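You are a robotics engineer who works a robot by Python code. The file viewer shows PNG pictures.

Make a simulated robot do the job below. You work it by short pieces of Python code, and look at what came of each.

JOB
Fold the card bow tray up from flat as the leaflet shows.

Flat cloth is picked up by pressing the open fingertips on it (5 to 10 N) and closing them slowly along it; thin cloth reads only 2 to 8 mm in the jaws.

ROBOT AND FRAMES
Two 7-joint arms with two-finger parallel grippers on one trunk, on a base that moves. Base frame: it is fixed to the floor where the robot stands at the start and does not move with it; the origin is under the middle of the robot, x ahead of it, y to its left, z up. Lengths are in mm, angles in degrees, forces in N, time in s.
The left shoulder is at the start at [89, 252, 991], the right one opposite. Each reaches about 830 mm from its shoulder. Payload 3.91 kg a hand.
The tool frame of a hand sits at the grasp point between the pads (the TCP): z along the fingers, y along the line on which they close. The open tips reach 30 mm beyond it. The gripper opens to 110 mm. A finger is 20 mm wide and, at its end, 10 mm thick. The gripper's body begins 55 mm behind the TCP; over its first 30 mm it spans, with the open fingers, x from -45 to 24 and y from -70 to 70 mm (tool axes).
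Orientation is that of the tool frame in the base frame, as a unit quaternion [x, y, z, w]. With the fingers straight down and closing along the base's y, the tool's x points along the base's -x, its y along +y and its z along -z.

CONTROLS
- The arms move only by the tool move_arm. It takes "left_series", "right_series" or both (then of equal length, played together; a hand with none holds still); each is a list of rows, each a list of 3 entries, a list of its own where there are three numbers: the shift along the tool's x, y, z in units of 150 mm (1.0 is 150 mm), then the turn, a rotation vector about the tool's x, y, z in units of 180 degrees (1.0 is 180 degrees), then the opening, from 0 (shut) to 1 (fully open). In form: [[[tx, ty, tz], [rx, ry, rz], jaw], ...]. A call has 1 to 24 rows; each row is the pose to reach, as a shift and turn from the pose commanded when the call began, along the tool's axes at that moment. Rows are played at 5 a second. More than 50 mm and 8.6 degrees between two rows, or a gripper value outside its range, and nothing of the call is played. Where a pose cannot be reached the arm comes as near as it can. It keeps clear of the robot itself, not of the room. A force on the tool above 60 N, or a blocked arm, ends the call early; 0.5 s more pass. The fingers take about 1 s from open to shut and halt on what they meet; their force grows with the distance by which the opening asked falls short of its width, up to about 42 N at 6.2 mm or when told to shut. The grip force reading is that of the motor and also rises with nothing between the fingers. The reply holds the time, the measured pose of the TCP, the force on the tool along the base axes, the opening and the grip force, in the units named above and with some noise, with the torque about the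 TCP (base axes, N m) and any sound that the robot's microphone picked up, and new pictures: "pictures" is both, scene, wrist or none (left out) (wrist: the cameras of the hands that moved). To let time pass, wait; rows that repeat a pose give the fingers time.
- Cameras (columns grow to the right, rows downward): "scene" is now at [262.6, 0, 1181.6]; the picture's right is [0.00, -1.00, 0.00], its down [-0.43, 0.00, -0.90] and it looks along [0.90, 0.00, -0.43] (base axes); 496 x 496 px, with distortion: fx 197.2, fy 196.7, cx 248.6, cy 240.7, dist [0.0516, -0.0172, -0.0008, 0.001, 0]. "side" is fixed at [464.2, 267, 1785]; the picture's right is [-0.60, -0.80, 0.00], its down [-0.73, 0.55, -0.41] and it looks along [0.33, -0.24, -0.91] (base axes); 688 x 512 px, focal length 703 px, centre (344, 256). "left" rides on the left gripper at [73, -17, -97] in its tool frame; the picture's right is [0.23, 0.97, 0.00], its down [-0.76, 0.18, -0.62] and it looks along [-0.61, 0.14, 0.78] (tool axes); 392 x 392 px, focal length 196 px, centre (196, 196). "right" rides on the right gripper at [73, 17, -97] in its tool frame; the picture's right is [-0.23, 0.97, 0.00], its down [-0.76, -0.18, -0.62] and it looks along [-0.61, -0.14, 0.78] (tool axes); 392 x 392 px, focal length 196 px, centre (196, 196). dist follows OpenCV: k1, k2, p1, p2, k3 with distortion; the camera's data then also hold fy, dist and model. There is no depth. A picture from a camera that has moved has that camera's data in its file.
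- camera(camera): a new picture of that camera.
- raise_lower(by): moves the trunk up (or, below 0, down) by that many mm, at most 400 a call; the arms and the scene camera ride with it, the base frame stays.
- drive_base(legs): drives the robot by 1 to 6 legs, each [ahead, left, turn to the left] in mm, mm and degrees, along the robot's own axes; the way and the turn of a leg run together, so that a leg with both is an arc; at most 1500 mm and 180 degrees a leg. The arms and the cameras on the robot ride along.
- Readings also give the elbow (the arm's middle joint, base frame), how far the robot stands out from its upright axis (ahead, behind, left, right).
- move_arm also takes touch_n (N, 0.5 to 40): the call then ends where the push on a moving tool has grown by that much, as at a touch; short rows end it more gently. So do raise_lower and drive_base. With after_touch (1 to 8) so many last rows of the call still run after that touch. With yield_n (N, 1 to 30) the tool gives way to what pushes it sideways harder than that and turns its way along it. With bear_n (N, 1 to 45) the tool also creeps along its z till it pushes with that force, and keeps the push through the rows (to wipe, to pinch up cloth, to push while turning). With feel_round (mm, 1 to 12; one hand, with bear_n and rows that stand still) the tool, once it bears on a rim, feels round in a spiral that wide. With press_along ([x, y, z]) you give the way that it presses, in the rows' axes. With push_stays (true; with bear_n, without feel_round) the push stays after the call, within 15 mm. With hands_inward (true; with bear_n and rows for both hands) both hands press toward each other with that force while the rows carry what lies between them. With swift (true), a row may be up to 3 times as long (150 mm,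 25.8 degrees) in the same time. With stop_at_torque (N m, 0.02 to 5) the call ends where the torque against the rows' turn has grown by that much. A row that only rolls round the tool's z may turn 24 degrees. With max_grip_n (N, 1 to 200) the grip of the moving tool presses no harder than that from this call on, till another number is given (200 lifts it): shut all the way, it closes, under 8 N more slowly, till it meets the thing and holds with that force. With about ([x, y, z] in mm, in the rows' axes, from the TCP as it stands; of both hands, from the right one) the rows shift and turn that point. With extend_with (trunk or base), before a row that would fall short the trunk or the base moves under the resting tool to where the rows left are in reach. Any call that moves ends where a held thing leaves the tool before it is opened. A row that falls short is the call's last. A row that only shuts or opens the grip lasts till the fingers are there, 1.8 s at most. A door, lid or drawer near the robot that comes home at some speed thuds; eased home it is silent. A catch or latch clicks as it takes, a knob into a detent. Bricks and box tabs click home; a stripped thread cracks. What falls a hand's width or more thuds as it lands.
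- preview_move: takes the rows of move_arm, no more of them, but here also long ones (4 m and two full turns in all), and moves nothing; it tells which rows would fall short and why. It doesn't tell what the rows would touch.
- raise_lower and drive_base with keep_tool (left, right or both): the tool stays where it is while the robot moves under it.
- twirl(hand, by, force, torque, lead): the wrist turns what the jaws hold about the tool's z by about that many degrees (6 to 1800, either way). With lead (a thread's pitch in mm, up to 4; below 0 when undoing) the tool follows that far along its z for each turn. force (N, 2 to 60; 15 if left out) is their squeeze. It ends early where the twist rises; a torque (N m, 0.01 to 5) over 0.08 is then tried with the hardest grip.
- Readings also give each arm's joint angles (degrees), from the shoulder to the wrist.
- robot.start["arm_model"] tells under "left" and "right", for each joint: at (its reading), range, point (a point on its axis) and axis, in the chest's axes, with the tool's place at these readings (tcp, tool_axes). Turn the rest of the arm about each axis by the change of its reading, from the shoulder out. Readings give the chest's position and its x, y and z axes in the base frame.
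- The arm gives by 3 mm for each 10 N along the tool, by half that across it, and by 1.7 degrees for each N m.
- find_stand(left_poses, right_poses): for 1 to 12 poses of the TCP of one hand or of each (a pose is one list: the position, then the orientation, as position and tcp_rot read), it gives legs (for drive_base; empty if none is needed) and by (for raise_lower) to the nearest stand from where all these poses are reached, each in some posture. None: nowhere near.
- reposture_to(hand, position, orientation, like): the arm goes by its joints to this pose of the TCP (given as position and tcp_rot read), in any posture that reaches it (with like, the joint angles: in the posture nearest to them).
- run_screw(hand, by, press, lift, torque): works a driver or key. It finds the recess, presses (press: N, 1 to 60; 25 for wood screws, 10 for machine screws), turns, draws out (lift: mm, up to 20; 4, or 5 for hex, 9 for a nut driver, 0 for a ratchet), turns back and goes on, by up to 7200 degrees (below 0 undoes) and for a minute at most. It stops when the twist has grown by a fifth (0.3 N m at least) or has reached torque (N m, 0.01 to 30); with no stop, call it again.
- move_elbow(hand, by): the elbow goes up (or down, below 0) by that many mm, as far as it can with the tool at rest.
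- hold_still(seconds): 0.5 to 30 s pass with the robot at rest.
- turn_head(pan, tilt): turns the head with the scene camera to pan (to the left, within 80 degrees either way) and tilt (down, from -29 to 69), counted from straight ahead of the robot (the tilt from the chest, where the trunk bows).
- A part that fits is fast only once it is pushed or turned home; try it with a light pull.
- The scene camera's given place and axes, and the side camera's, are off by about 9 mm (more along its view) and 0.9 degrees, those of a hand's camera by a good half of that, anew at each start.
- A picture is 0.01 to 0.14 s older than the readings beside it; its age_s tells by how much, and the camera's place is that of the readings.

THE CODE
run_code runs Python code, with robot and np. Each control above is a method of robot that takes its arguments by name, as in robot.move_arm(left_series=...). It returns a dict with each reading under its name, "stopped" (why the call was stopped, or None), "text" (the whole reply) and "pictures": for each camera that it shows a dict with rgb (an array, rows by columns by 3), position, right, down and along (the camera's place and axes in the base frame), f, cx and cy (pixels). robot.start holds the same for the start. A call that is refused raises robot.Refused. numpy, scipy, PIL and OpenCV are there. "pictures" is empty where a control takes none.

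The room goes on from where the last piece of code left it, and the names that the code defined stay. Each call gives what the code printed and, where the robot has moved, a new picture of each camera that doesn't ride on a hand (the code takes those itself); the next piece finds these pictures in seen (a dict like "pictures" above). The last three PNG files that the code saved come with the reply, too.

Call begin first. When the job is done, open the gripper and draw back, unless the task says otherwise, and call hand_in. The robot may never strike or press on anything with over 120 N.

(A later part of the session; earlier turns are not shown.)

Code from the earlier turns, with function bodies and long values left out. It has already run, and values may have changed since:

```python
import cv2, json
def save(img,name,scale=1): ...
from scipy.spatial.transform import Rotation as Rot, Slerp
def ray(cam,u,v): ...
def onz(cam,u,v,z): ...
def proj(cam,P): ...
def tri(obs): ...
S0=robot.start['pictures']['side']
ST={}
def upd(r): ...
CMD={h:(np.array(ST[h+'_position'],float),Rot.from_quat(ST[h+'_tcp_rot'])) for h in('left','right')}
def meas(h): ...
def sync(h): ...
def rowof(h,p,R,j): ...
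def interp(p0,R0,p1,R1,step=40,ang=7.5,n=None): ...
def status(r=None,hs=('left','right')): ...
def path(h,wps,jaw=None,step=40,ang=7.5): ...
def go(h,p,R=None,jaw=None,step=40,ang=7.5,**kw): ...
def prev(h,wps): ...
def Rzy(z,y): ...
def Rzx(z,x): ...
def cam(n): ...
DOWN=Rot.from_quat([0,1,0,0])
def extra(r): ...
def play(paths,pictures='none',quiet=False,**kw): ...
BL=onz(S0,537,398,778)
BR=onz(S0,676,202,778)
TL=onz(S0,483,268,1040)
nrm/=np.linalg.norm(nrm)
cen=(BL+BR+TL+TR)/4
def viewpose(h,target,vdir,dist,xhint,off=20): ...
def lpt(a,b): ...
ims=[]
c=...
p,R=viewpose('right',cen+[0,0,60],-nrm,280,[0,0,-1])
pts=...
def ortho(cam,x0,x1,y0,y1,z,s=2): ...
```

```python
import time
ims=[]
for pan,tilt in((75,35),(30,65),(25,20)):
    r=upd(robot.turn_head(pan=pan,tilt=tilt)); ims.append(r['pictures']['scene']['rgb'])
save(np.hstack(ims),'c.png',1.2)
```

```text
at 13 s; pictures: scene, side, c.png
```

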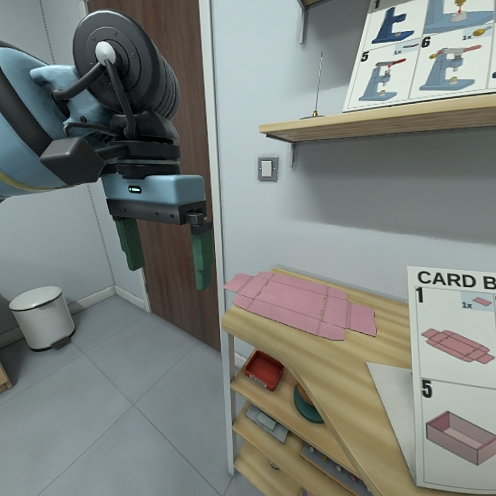

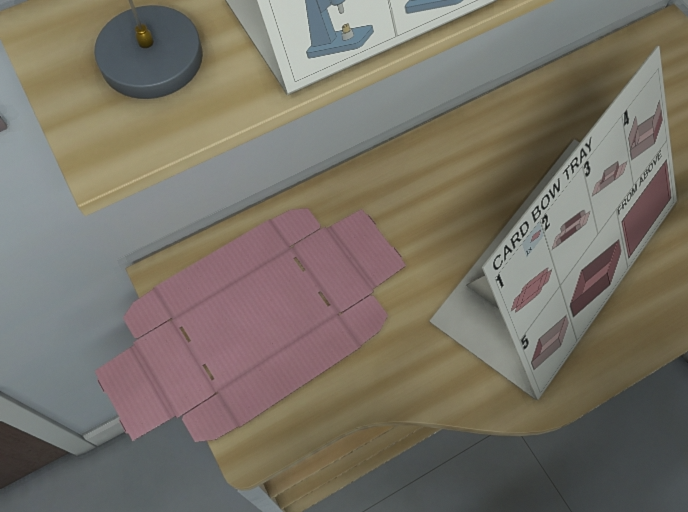

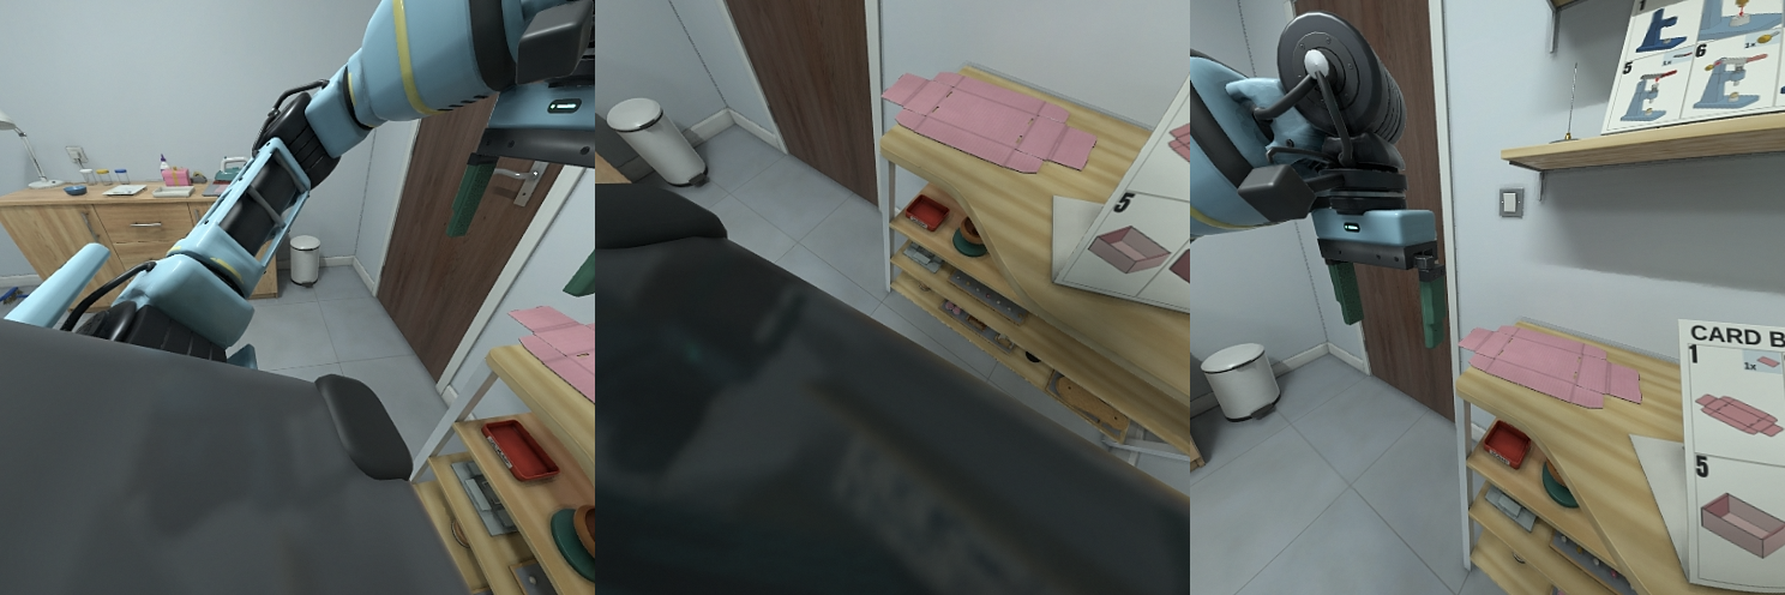

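```python
r=upd(robot.raise_lower(by=150)); print(r['text'])
sync('left');sync('right')
if not r['stopped'] and ST['right_position'][2]>1180:
    r=upd(robot.drive_base(legs=[[0,390,0],[130,0,0],[0,0,-7]])); print(r['text'])
    sync('left');sync('right')
    r=upd(robot.turn_head(pan=-12,tilt=45))
```

```text
time: 15.5
left_position: [428.0, 255.3, 1234.3]
left_tcp_rot: [0.0, 1.0, -0.001, -0.001]
left_contact_force: [-0.3, 0.3, -0.9]
left_wrist_torque: [0.02, 0.02, 0.01]
left_width: 109.9
left_gripper_force: 0.1
left_joint angles: [149.4, 47.4, -83.8, 98.9, -60.7, 115.2, -120.5]
left_elbow: [267.2, 477.4, 1280.0]
right_position: [482.5, -318.2, 1229.8]
right_tcp_rot: [-0.115, 0.932, 0.042, 0.343]
right_contact_force: [0.1, 0.9, 0.0]
right_wrist_torque: [-0.02, 0.01, -0.02]
right_width: 109.9
right_gripper_force: 0.0
right_joint angles: [112.9, 60.0, -38.5, 115.8, -96.6, 103.2, -144.7]
right_elbow: [245.2, -528.7, 1156.3]
trunk travel left (down, up): [-406.0, 108.0]
robot x, y, heading: [-1.2, -0.6, -0.1]
stands out: [523.0, 289.0, 547.0, 611.0]
chest position: [44.9, 0.5, 1151.7]
chest axes: [[0.8967, 0.0, -0.4426], [0.0, 1.0, 0.0], [0.4426, 0.0, 0.8967]]
head pan, tilt: [25.0, 20.1]
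time: 21.4
left_position: [589.8, 600.7, 1234.4]
left_tcp_rot: [0.064, 0.998, -0.001, 0.0]
left_contact_force: [-0.1, 0.3, 1.1]
left_wrist_torque: [0.01, 0.02, -0.05]
left_width: 109.9
left_gripper_force: 0.1
left_joint angles: [149.5, 47.4, -83.8, 98.9, -60.7, 115.2, -120.5]
left_elbow: [457.7, 838.5, 1282.1]
right_position: [569.0, 24.8, 1230.6]
right_tcp_rot: [-0.055, 0.937, 0.019, 0.345]
right_contact_force: [0.1, -0.2, 0.5]
right_wrist_torque: [-0.03, -0.02, 0.02]
right_width: 109.9
right_gripper_force: 0.0
right_joint angles: [113.0, 60.0, -38.5, 115.8, -96.6, 103.3, -144.7]
right_elbow: [310.1, -154.3, 1157.1]
trunk travel left (down, up): [-405.0, 109.0]
robot x, y, heading: [131.7, 400.7, -7.3]
stands out: [522.0, 289.0, 547.0, 611.0]
chest position: [177.6, 396.5, 1150.6]
chest axes: [[0.8894, -0.1143, -0.4426], [0.1276, 0.9918, 0.0001], [0.439, -0.0566, 0.8967]]
head pan, tilt: [25.0, 20.1]
at 23 s; pictures: scene, side
```

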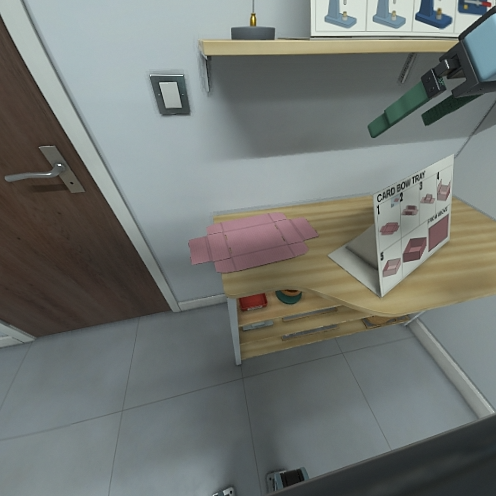

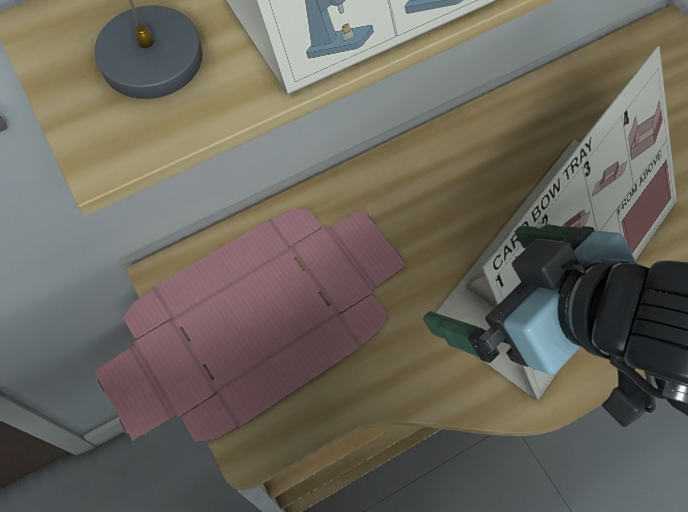

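```python
def yaw(a): return Rot.from_euler('z',a,degrees=True)
def info(h): print(h,'q',ST[h+'_joint angles'],'elbow',ST[h+'_elbow'])
R1=yaw(-2.5)*DOWN
prev('right',[([620,180,1120],CMD['right'][1]),([680,180,980],R1),([823,165,900],R1),([823,165,810],R1)])
```

```text
right hand would fall short: row 3, 4 (row 3: the arm is stretched; short by 22.0 mm and 0.0 degrees; the last pose is in reach with the trunk moved by -150.0 mm; with extend_with the robot looks for a place from which the rows are in reach)
at 23 s; pictures: scene, side
```

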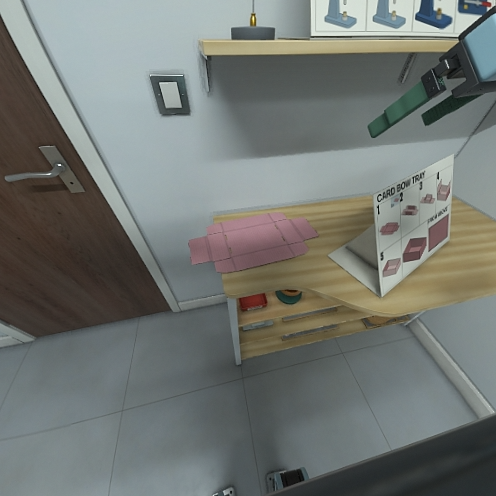

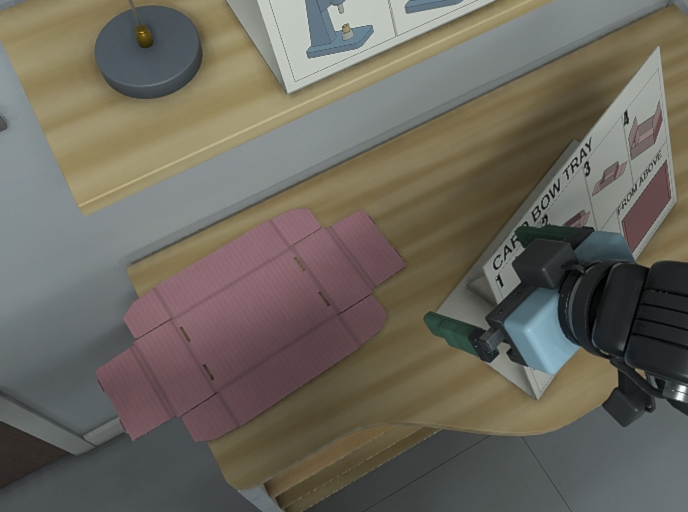

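```python
c=seen['scene']; print(c['position'])
print('base front',onz(c,285,468,100),onz(c,285,468,200),'leg',onz(c,238,364,0),'corner',onz(c,226,296,778))
go('right',[560,200,1130])
r=upd(robot.drive_base(legs=[[110,0,0]])); print(r['text'])
sync('left');sync('right')
prev('right',[([680,180,980],R1),([823,165,900],R1),([823,165,810],R1),([720,230,810],R1)])
```

```text
[ 328.2  357.9 1309.8]
base front [218. 245. 100.] [227.1 254.3 200. ] leg [640.6 312.9   0. ] corner [632.4 322.3 778. ]
right [ 558.   199.7 1133. ] z [0.64, 0.07, -0.76] F [-0.6, -0.2, 0.2] w 109.9 g 0.1 err [-2.  -0.3  3. ]
time: 26.3
left_position: [699.9, 585.7, 1235.3]
left_tcp_rot: [0.066, 0.998, 0.0, 0.001]
left_contact_force: [0.2, -0.3, 0.5]
left_wrist_torque: [0.02, -0.05, -0.01]
left_width: 109.9
left_gripper_force: 0.0
left_joint angles: [149.5, 47.4, -83.8, 98.8, -60.7, 115.3, -120.5]
left_elbow: [570.4, 824.3, 1282.5]
right_position: [667.0, 183.6, 1134.0]
right_tcp_rot: [-0.054, 0.937, 0.019, 0.345]
right_contact_force: [-0.3, 0.8, -0.7]
right_wrist_torque: [-0.02, -0.02, -0.02]
right_width: 109.9
right_gripper_force: 0.0
right_joint angles: [114.9, 42.5, -58.5, 133.5, -109.4, 101.4, -111.4]
right_elbow: [505.5, -109.6, 1150.1]
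trunk travel left (down, up): [-405.0, 109.0]
robot x, y, heading: [241.0, 387.1, -7.6]
stands out: [489.0, 289.0, 547.0, 534.0]
chest position: [285.6, 381.2, 1150.6]
chest axes: [[0.8893, -0.1169, -0.4422], [0.1303, 0.9915, 0.0], [0.4384, -0.0576, 0.8969]]
head pan, tilt: [-12.0, 45.0]
every row is in reach
at 26 s; pictures: scene, side
```

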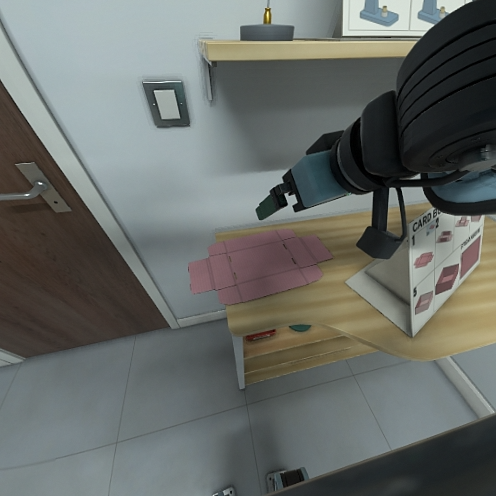

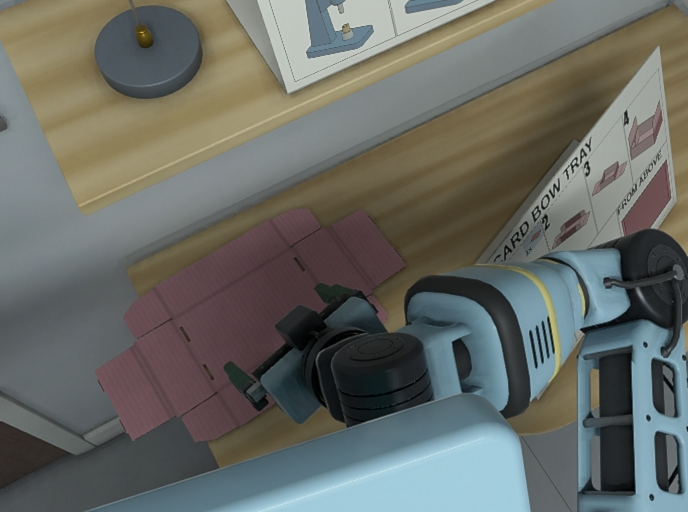

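```python
def drive_to(x,y,hd,**kw):
    X,Y,H=ST['robot x, y, heading']
    d=yaw(-H).apply([x-X,y-Y,0])
    legs=[]
    if np.linalg.norm(d)>3: legs.append([float(d[0]),float(d[1]),0])
    if abs(hd-H)>0.7: legs.append([0,0,float(hd-H)])
    r=upd(robot.drive_base(legs=legs,**kw)); sync('left');sync('right')
    print(r['stopped'],ST['robot x, y, heading'],extra(r)); return r
def leafdist(h='right'):
    p,R=meas(h); w=p-190*R.as_matrix()[:,2]; e=np.array(ST[h+'_elbow'])
    ax=np.array(ST['chest axes']); s=np.array(ST['chest position'])+20*ax[0]+(252 if h=='left' else -252)*ax[1]
    A=np.vstack([np.linspace(s,e,15),np.linspace(e,w,15),np.linspace(w,p,8)])
    L=np.array([lpt(a,b) for a in np.linspace(0,1,15) for b in np.linspace(0,1,12)])
    return round(float(np.min(np.linalg.norm(A[:,None]-L[None],axis=2))))
drive_to(290,530,-25)
info('right');print(leafdist())
prev('right',[([680,180,980],R1),([823,165,900],R1),([823,165,810],R1),([720,230,810],R1)])
```

```text
None [289.4, 529.8, -24.6] []
right q [114.9, 42.5, -58.5, 133.6, -109.4, 101.3, -111.4] elbow [394.4, -20.0, 1150.9]
255
every row is in reach
at 29 s; pictures: scene, side
```

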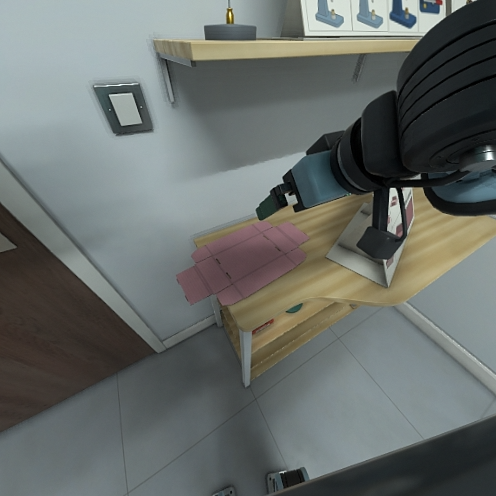

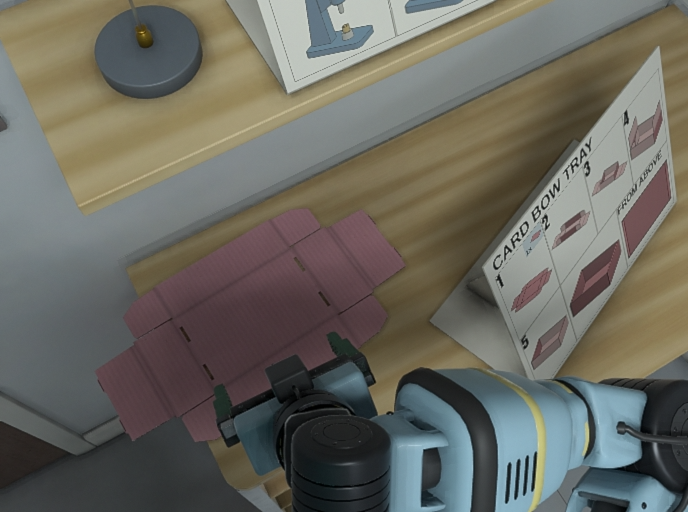

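```python
go('right',[680,180,980],R1); info('right');print(leafdist())
c1=cam('right')
go('right',[790,165,900],R1); info('right');print(leafdist())
c2=cam('right')
save(c2['rgb'][::-1,::-1],'r.png',2.5)
save(ortho(c2,600,1000,-100,430,778,2),'o.png')
```

```text
right [680.2 180.6 978.3] z [-0.0, 0.0, -1.0] F [-0.5, 0.0, -0.7] w 109.9 g 0.2 err [ 0.2  0.6 -1.7]
right q [107.0, 34.7, -73.6, 102.0, -95.1, 102.3, -136.3] elbow [435.0, 6.6, 1104.4]
178
right [788.9 165.5 898.9] z [-0.0, 0.0, -1.0] F [0.4, -0.4, -0.6] w 109.9 g 0.0 err [-1.1  0.5 -1.1]
right q [104.0, 19.2, -78.6, 68.9, -103.2, 92.7, -153.7] elbow [497.4, 68.3, 1079.0]
158
at 32 s; pictures: scene, side, r.png, o.png
```

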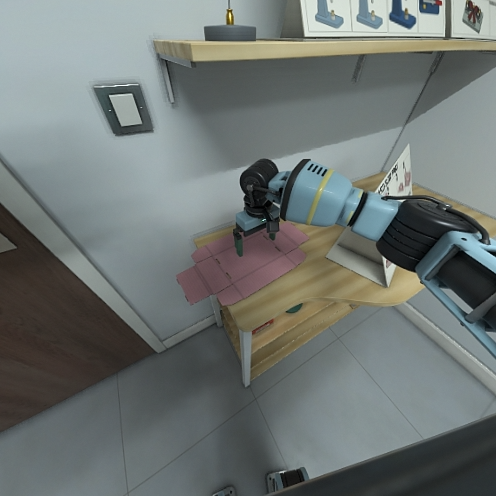

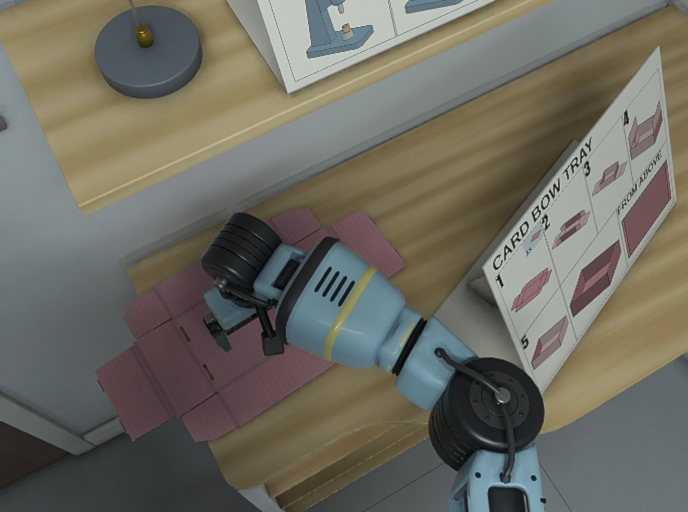

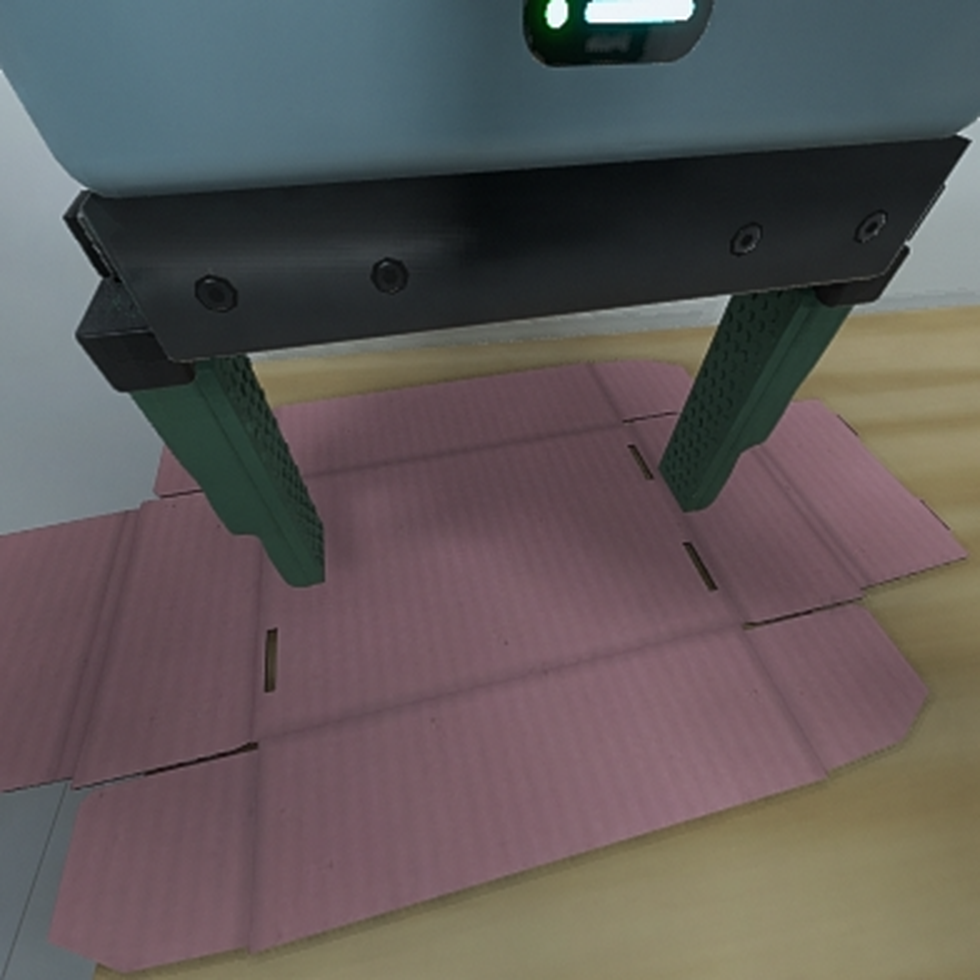

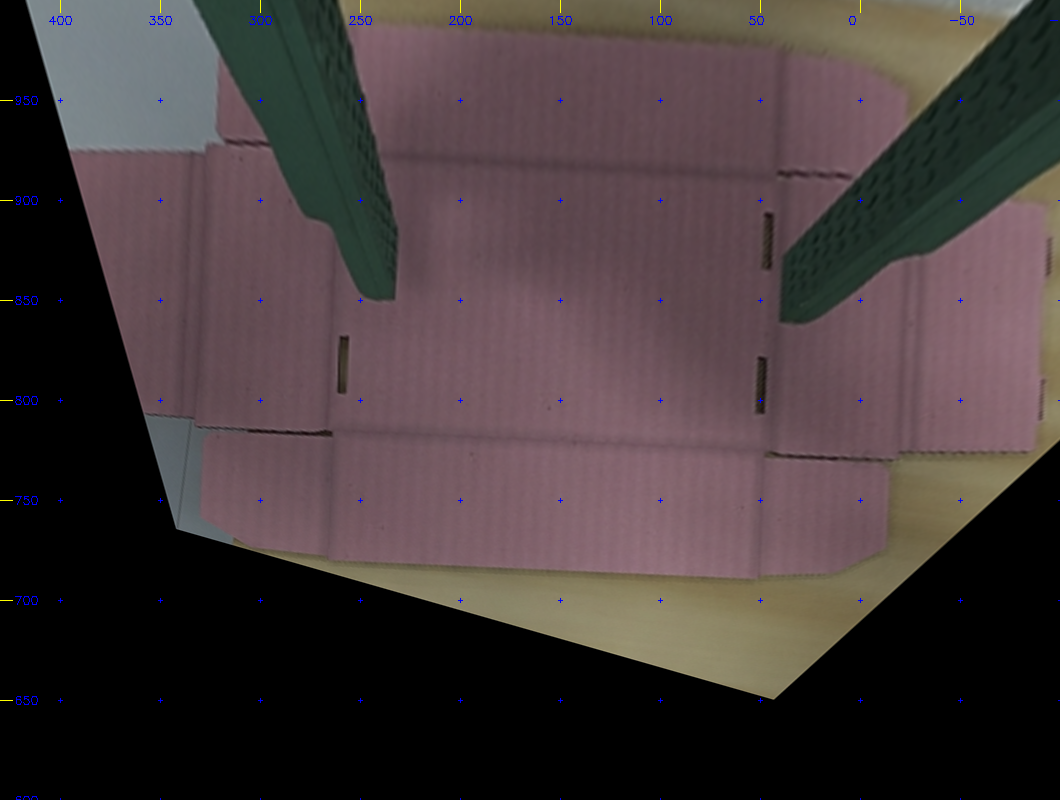

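```python
go('right',[835,160,840],R1); print(leafdist())
r=go('right',[835,160,795],R1,step=4,touch_n=3)
print(r['text'])
r=upd(robot.hold_still(seconds=0.6)); status(r,['right'])
c3=cam('right'); s3=cam('side')
save(c3['rgb'][::-1,::-1],'r.png',2.5)
```

```text
right [833.3 159.1 837.2] z [-0.0, 0.0, -1.0] F [0.1, 0.2, 0.0] w 109.9 g 0.0 err [-1.7 -0.9 -2.8]
187
  ! stopped in row 9 (right hand): the force on the tool changed by as much as was asked; the commanded pose now lies on the row's line, as far along as the tool got
STOPPED: stopped in row 9 (right hand): the force on the tool changed by as much as was asked; the commanded pose now lies on the row's line, as far along as the tool got
right [833.5 157.6 813. ] z [-0.0, 0.0, -1.0] F [0.0, -0.6, 0.3] w 109.9 g 0.1 err [0. 0. 0.]
time: 35.3
left_position: [785.8, 584.8, 1235.2]
left_tcp_rot: [0.214, 0.977, 0.0, 0.0]
left_contact_force: [0.6, 1.4, -0.9]
left_wrist_torque: [-0.02, -0.01, 0.01]
left_width: 109.9
left_gripper_force: 0.1
left_joint angles: [149.3, 47.4, -83.9, 99.0, -60.8, 115.1, -120.5]
left_elbow: [730.3, 850.9, 1283.5]
right_position: [833.5, 157.6, 813.0]
right_tcp_rot: [0.024, 1.0, 0.0, -0.001]
right_contact_force: [0.0, -0.6, 0.3]
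right_wrist_torque: [0.0, -0.03, 0.04]
right_width: 109.9
right_gripper_force: 0.1
right_joint angles: [99.7, 6.5, -81.3, 41.4, -105.9, 82.2, -167.2]
right_elbow: [533.0, 131.7, 1051.2]
right joints allow a turn about the tool's z of: [350.0, 0.0]
trunk travel left (down, up): [-406.0, 108.0]
robot x, y, heading: [289.4, 529.8, -24.6]
stands out: [701.0, 288.0, 547.0, 333.0]
chest position: [331.0, 513.1, 1152.4]
chest axes: [[0.8154, -0.3752, -0.4409], [0.418, 0.9084, 0.0], [0.4005, -0.1843, 0.8975]]
head pan, tilt: [-12.0, 45.0]
stopped in row 9 (right hand): the force on the tool changed by as much as was asked; the commanded pose now lies on the row's line, as far along as the tool got
right [834.9 158.4 812.7] z [-0.0, 0.0, -1.0] F [-0.5, 1.5, 0.3] w 109.9 g 0.1 err [ 1.4  0.8 -0.3]
at 36 s; pictures: scene, side, r.png
```

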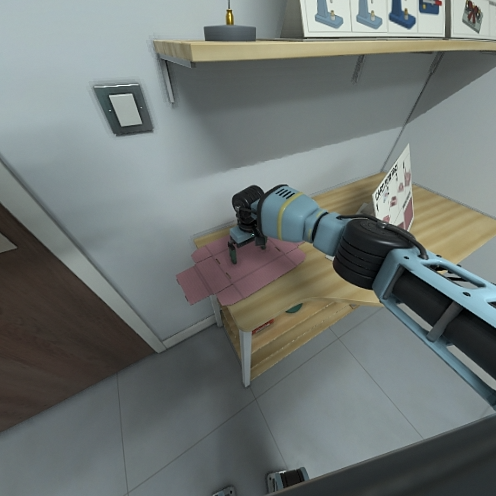

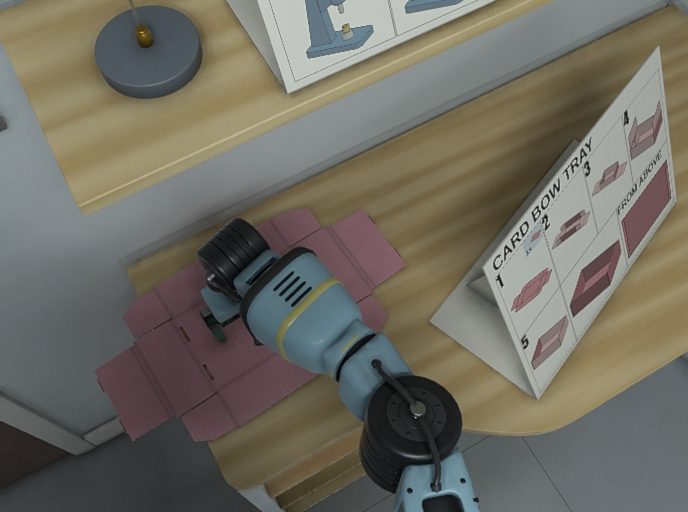

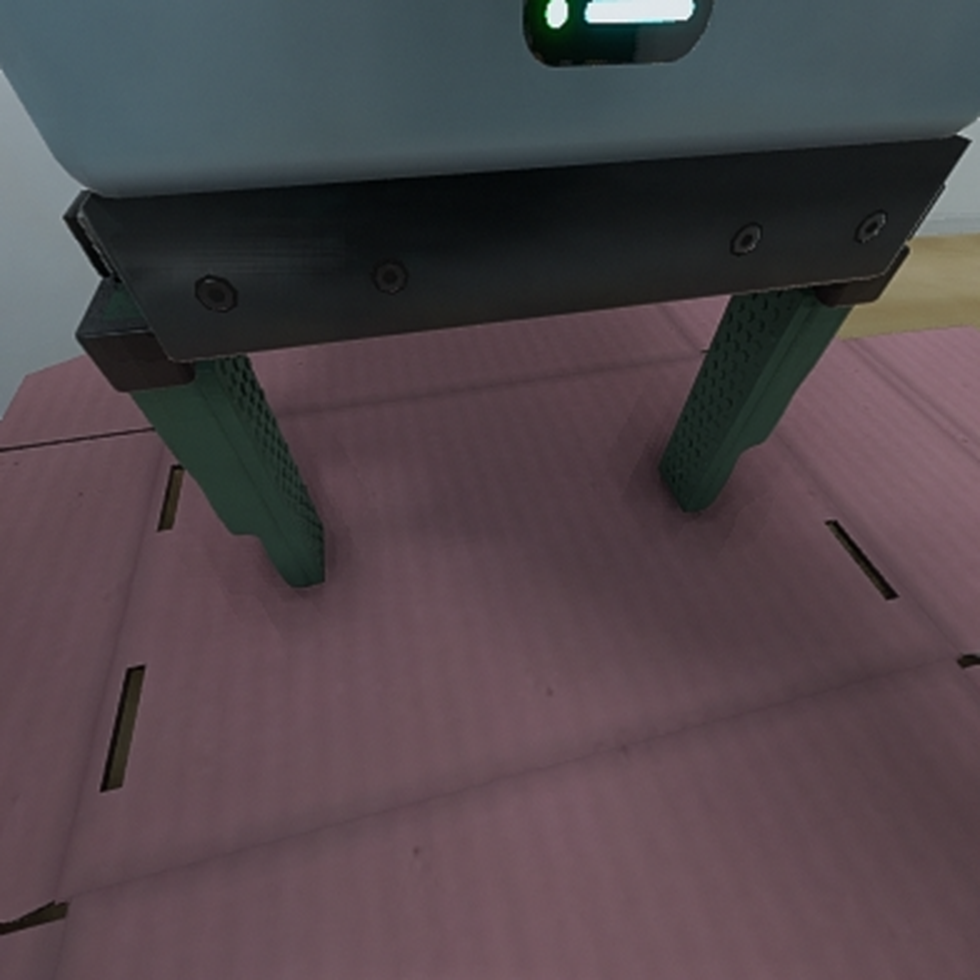

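```python
VR=[]
def shot(h):
    r=upd(robot.hold_still(seconds=0.5))
    c=dict(cam(h)); c['tcp']=meas(h); c['name']=h; return c
VR.append(shot('right'))
go('right',[830,158,850],R1,quiet=True)
for p,a in [([800,170,900],-2.5),([780,230,960],-20),([790,120,900],-50),([800,170,880],-92),([770,230,940],-92),([770,100,940],-130),([760,180,900],-182),([720,200,960],-182)]:
    r=go('right',p,yaw(a)*DOWN,quiet=True); print(leafdist(),ST['right_joint angles'])
    if r['stopped'] or r['short']: break
    VR.append(shot('right'))
def sheet(ims,n=3):
    ims=list(ims)
    while len(ims)%n: ims.append(np.zeros_like(ims[0]))
    return np.vstack([np.hstack(ims[i:i+n]) for i in range(0,len(ims),n)])
save(sheet([v['rgb'] for v in VR]),'r.png')
```

```text
164 [105.0, 17.1, -79.4, 65.8, -103.0, 92.1, -155.0]
187 [108.4, 15.5, -76.5, 76.8, -100.4, 99.3, -125.3]
144 [103.8, 21.0, -76.8, 64.6, -104.5, 92.8, -112.9]
165 [100.9, 15.8, -75.5, 64.4, -107.9, 92.6, -66.5]
179 [103.3, 16.1, -72.2, 79.1, -105.4, 101.2, -53.4]
133 [102.9, 25.4, -68.5, 70.5, -106.7, 100.4, -33.3]
162 [95.8, 20.7, -66.5, 79.5, -112.2, 101.3, 29.9]
168 [104.2, 26.4, -72.5, 92.3, -100.7, 102.4, 40.2]
at 51 s; pictures: scene, side, r.png
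```

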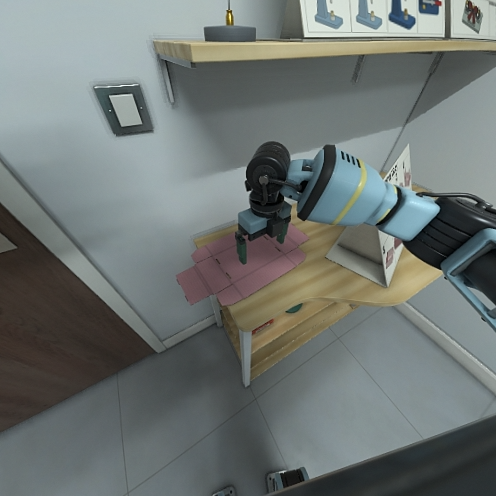

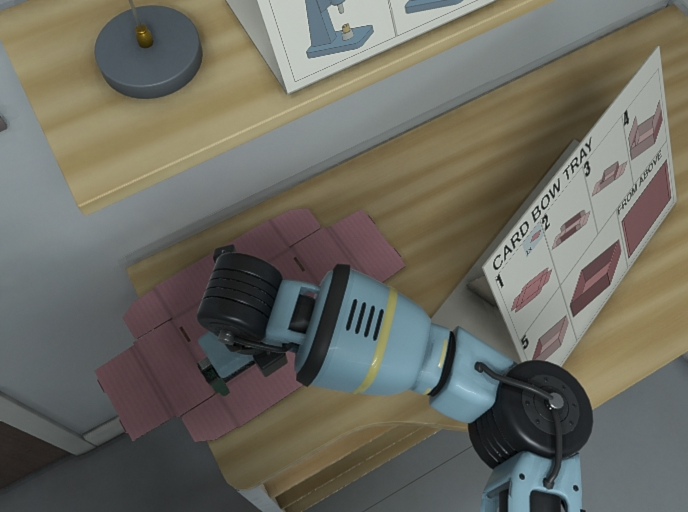

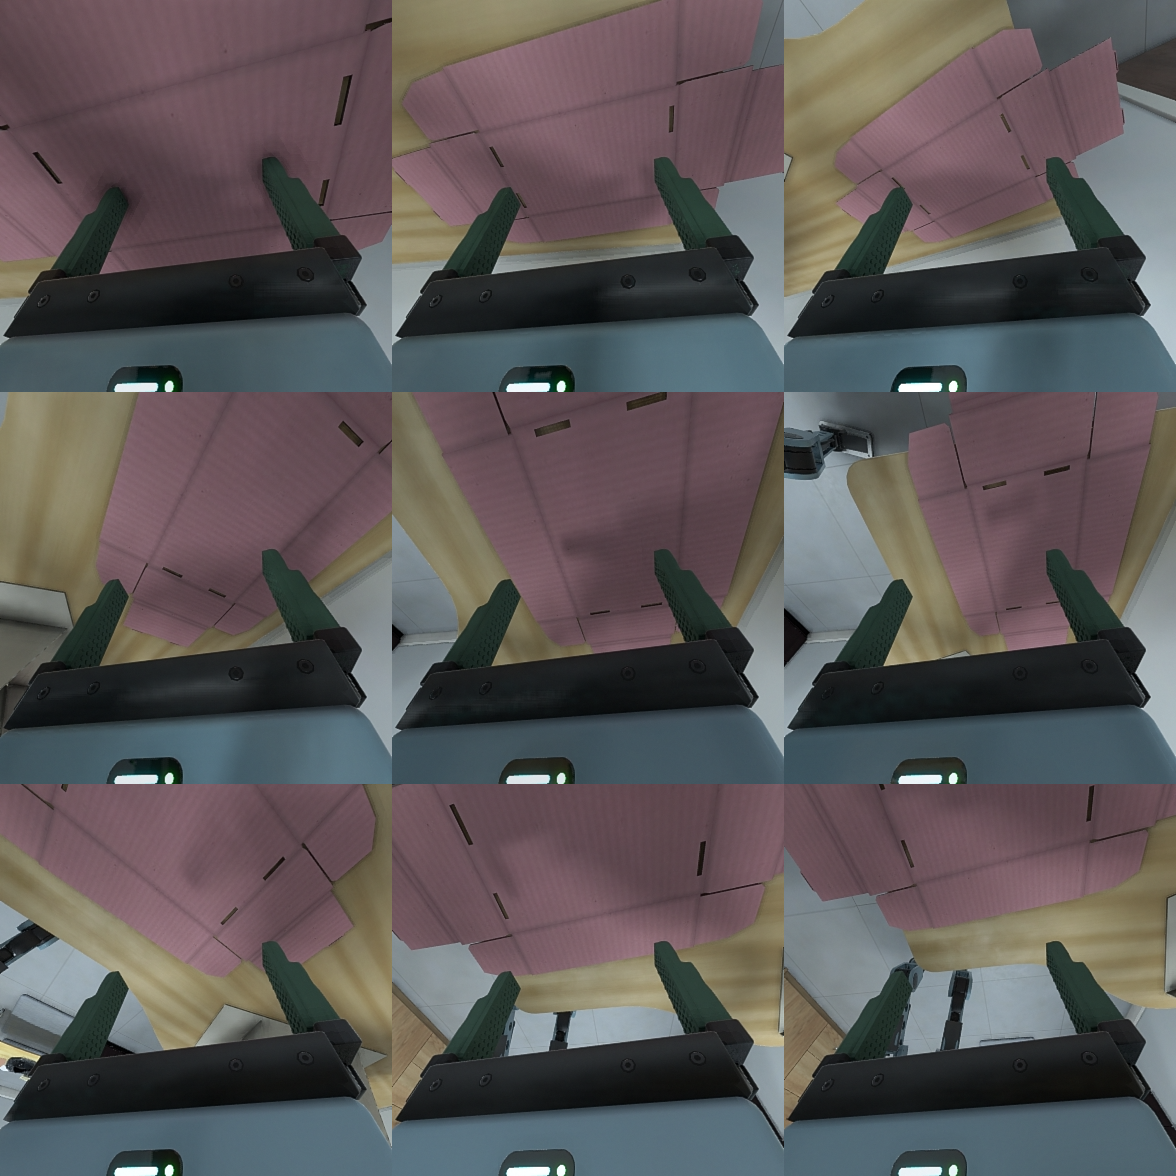

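```python
go('right',[560,150,930],yaw(-92)*DOWN); print(leafdist()); info('right')
VL=[]
go('left',[740,520,1020],yaw(-25)*DOWN); info('left')
for p,a in [([780,300,950],-25),([800,230,900],-60),([800,250,890],-92),([790,260,950],-125)]:
    r=go('left',p,yaw(a)*DOWN,quiet=True); info('left')
    if r['stopped'] or r['short']: break
    VL.append(shot('left'))
save(sheet([v['rgb'] for v in VL],2),'l.png',1.3)
```

```text
right [562.  153.4 928.2] z [0.0, 0.0, -1.0] F [0.3, 0.3, -0.1] w 109.9 g 0.0 err [ 2.   3.4 -1.8]
208
right q [98.8, 54.7, -74.7, 126.4, -97.6, 96.5, -42.9] elbow [324.7, -42.6, 1086.3]
left [ 736.8  519.8 1020.9] z [0.0, 0.0, -1.0] F [-0.3, 0.0, 0.4] w 109.9 g 0.1 err [-3.2 -0.2  0.9]
left q [130.0, 45.4, -94.0, 122.1, -78.5, 89.8, -103.7] elbow [769.7, 827.8, 1203.6]
left q [120.9, 7.1, -97.2, 74.7, -83.7, 84.9, -113.0] elbow [759.4, 605.4, 1166.3]
left q [114.0, -9.2, -97.7, 44.9, -86.3, 83.1, -161.5] elbow [707.6, 524.5, 1127.7]
  ! left hand out of reach, approached as far as the arm can: row 3 (row 3: joint 7 at its end (1 is at the shoulder); short by 4.0 mm and 7.0 degrees)
left q [113.8, -6.8, -97.8, 48.9, -86.9, 82.5, -172.1] elbow [719.6, 533.7, 1124.5]
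at 60 s; pictures: scene, side, l.png
```

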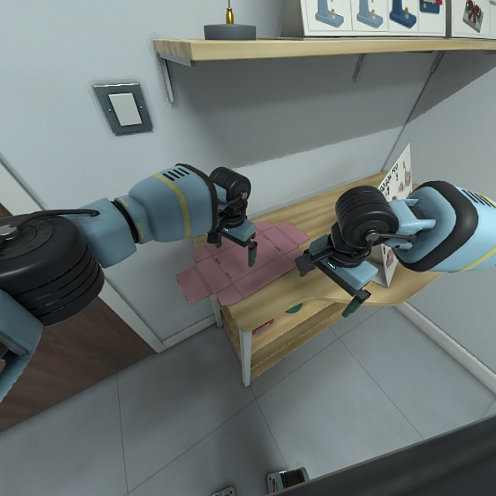

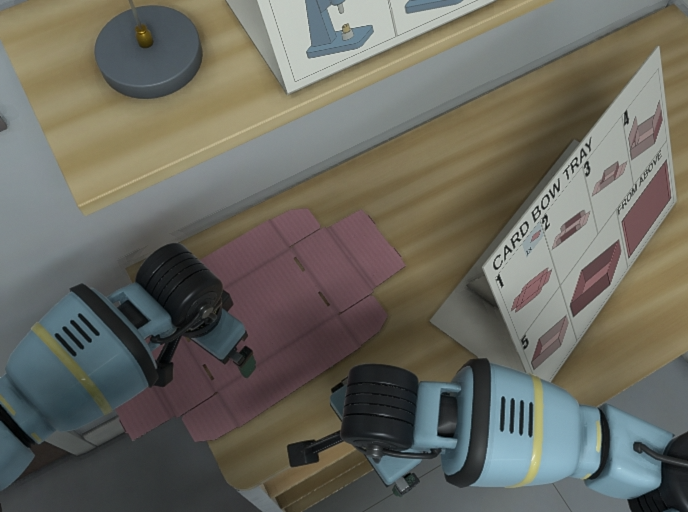

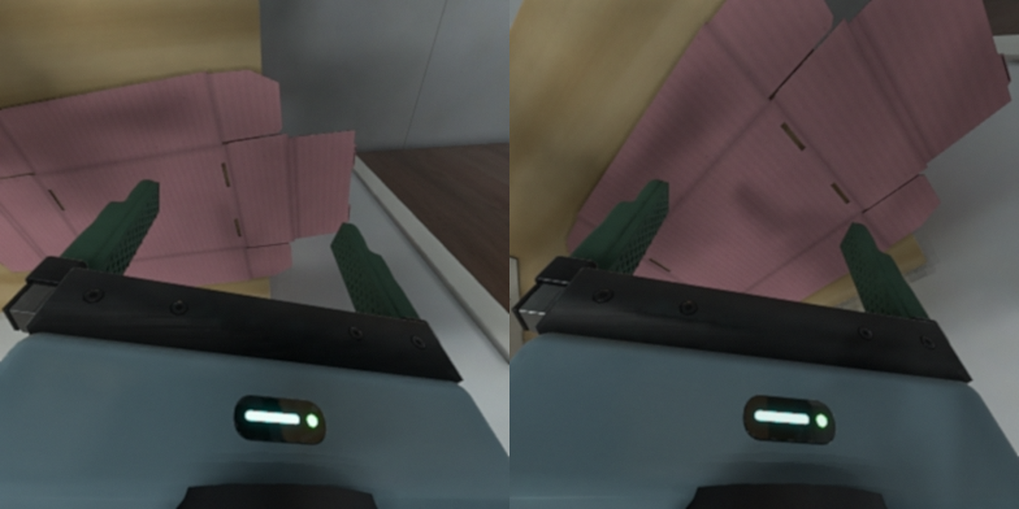

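```python
VL.append(shot('left'))
for p,a in [([800,260,860],-10),([810,260,920],40),([810,290,900],88),([790,300,930],135),([760,280,900],175)]:
    r=go('left',p,yaw(a)*DOWN,quiet=True); info('left')
    if r['stopped'] or r['short']: break
    VL.append(shot('left'))
go('left',[760,560,950],yaw(83)*DOWN); info('left')
save(sheet([v['rgb'] for v in VL],3),'l.png',1)
SS=cam('side');CC=cam('scene')
```

```text
left q [111.0, -2.7, -99.8, 55.2, -88.8, 79.3, -107.1] elbow [733.9, 554.7, 1106.2]
left q [116.3, -2.2, -97.1, 55.1, -85.8, 84.2, -58.2] elbow [733.9, 557.0, 1138.3]
left q [115.4, 4.0, -98.7, 64.5, -87.0, 82.0, -6.8] elbow [753.2, 586.9, 1132.9]
left q [118.6, 6.9, -97.7, 72.7, -85.6, 83.6, 45.2] elbow [757.7, 605.7, 1149.0]
left q [116.1, 2.8, -99.4, 72.2, -87.1, 81.0, 88.9] elbow [753.0, 580.6, 1136.2]
left [758.7 558.4 948.9] z [0.0, 0.0, -1.0] F [0.2, -0.9, -0.1] w 109.9 g 0.0 err [-1.3 -1.6 -1.1]
left q [122.3, 53.0, -98.5, 124.1, -88.9, 85.1, -1.5] elbow [760.1, 865.3, 1166.5]
at 76 s; pictures: scene, side, l.png
```

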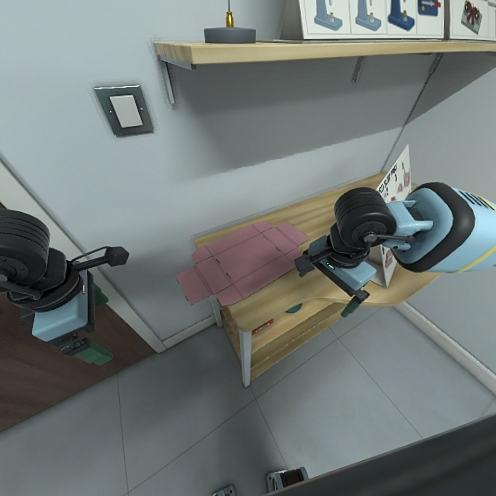

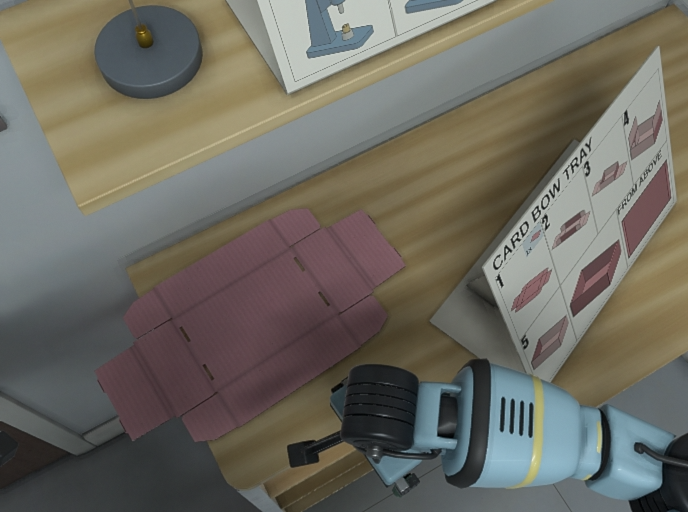

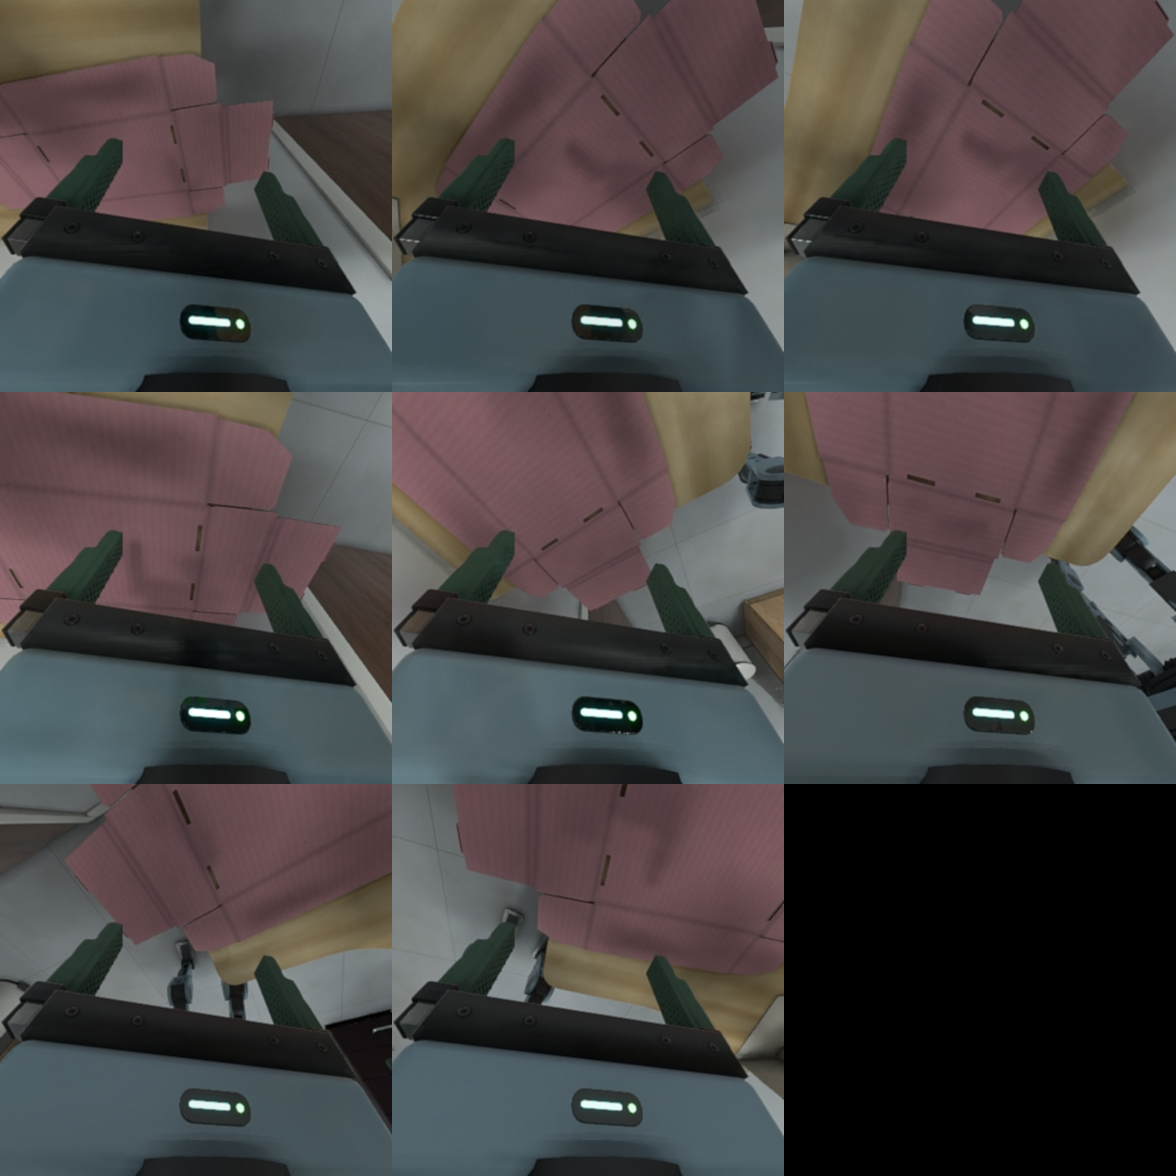

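```python
from scipy.optimize import least_squares
from scipy import ndimage as ndi
ZC=782.3
def pinkness(rgb):
    a=np.asarray(rgb).astype(float)+4
    R_,G_,B_=a[...,0],a[...,1],a[...,2]
    return (0.5*(R_+B_)-G_)/(a.sum(-1)/3)
CAL={k:np.zeros(6) for k in('left','right','side','scene')}
def corr(c,x=None,name=None):
    x=CAL[name or c['name']] if x is None else x
    M=np.stack([c['right'],c['down'],c['along']],1)
    U,_,Vt=np.linalg.svd(M);M=U@Vt
    M2=M@Rot.from_rotvec(np.radians(x[3:6])).as_matrix()
    d=dict(c); d['position']=np.array(c['position'])+M@x[:3]; d['right'],d['down'],d['along']=M2.T
    return d
def slots(c,nom):
    pk=pinkness(c['rgb']); m=pk>0.10
    holes=ndi.binary_fill_holes(m)&~m
    lab,n=ndi.label(holes,np.ones((3,3))); out=[]
    for i in range(1,n+1):
        mm=lab==i
        if mm.sum()<10: continue
        v,u=ndi.center_of_mass(mm); u+=.5;v+=.5
        P=onz(c,u,v,ZC); d=np.linalg.norm(nom-P[:2],axis=1)
        vv,uu=np.nonzero(mm); PP=np.array([onz(c,a+.5,b+.5,ZC) for a,b in zip(uu,vv)])
        L=np.ptp(PP[:,0])
        if d.min()<28 and 20<L<36: out.append((int(d.argmin()),u,v))
    return out
nom=np.array([[805,52],[874,49],[815,257],[884,254.]])
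obs=[(c,*s) for c in VR+VL for s in slots(c,nom)]
print(len(obs))
def res(x):
    cal={'right':x[:6],'left':x[6:12]};P=x[12:20].reshape(4,2);out=[]
    for c,i,u,v in obs: out+=list(proj(corr(c,cal[c['name']]),[*P[i],ZC])[0]-[u,v])
    return np.r_[out,x[:12]/np.array([6,6,6,.7,.7,.7]*2)*0.5]
sol=least_squares(res,np.r_[np.zeros(12),nom.ravel()],loss='soft_l1')
print(sol.x[:12].round(2).tolist(),sol.x[12:].reshape(4,2),np.sqrt(np.mean(sol.fun**2)))
print(sol.fun[:-12].reshape(-1,2).T)
CAL['right']=sol.x[:6];CAL['left']=sol.x[6:12];SL=sol.x[12:].reshape(4,2)
```

```text
28
[6.51, -10.85, -7.09, -0.1, -0.71, 0.04, -0.18, 1.86, -10.81, -0.19, 0.31, 0.32] [[792.6  60.3]
 [861.3  57.2]
 [803.  263.5]
 [872.6 260. ]] 0.5091914351506843
[[ 0.1  0.3  0.5  0.3 -0.6 -0.8 -0.  -0.9 -0.8 -0.1  0.4  0.5 -0.  -0.4  0.1  0.3 -0.3  1.1  0.6 -0.9 -0.1 -0.1 -0.2  0.9 -0.2 -0.1  0.1 -0.6]
 [ 0.2 -0.7  0.4  0.9  0.6 -0.1  0.1  0.3 -0.1  0.1 -0.7 -0.3 -0.5  0.7  0.1 -0.5 -0.1  0.7 -0.2 -0.4  0.   0.1  0.  -0.4 -0.7 -0.8  0.8  1.3]]
at 76 s; pictures: none, as the robot has not moved
```

```python
def draw(c,lines,scale=3,crop=None,col=(255,255,0),th=1):
    im=cv2.resize(np.ascontiguousarray(c['rgb']).astype(np.uint8),None,fx=scale,fy=scale,interpolation=cv2.INTER_CUBIC)
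    for L in lines:
        cc=col
        if isinstance(L,tuple): L,cc=L
        L=np.array(L,float)
        if 'dist' in c: L=np.vstack([np.linspace(L[i],L[i+1],5) for i in range(len(L)-1)])
        if np.min((L-c['position'])@c['along'])<10: continue
        uv=proj(c,L)*scale-0.5
        cv2.polylines(im,[np.round(uv*8).astype(np.int32)],False,cc,th,cv2.LINE_AA,3)
    if crop is not None:
        u0,v0,u1,v1=[int(a*scale) for a in crop]; im=im[max(v0,0):v1,max(u0,0):u1]
    return im
def fingerlines(p,R,w):
    out=[]
    for s in(1,-1):
        y0=s*w/2;y1=s*(w/2+10)
        out.append(p+R.apply([[10,y0,-50],[10,y0,30],[-10,y0,30],[-10,y0,-50]]))
        out.append(p+R.apply([[10,y0,30],[10,y1,30],[10,y1,10]]))
    return out
ims=[]
for c in(VR[1],VL[3]):
    fl=fingerlines(*c['tcp'],110)
    ims.append(draw(corr(c),fl,4,(30,120,360,270)))
    ims.append(draw(c,fl,4,(30,120,360,270),col=(255,0,0)))
save(np.vstack([ims[0],ims[1]]),'a.png');save(np.vstack([ims[2],ims[3]]),'b.png')
```

```text
at 76 s; pictures: a.png, b.png
```

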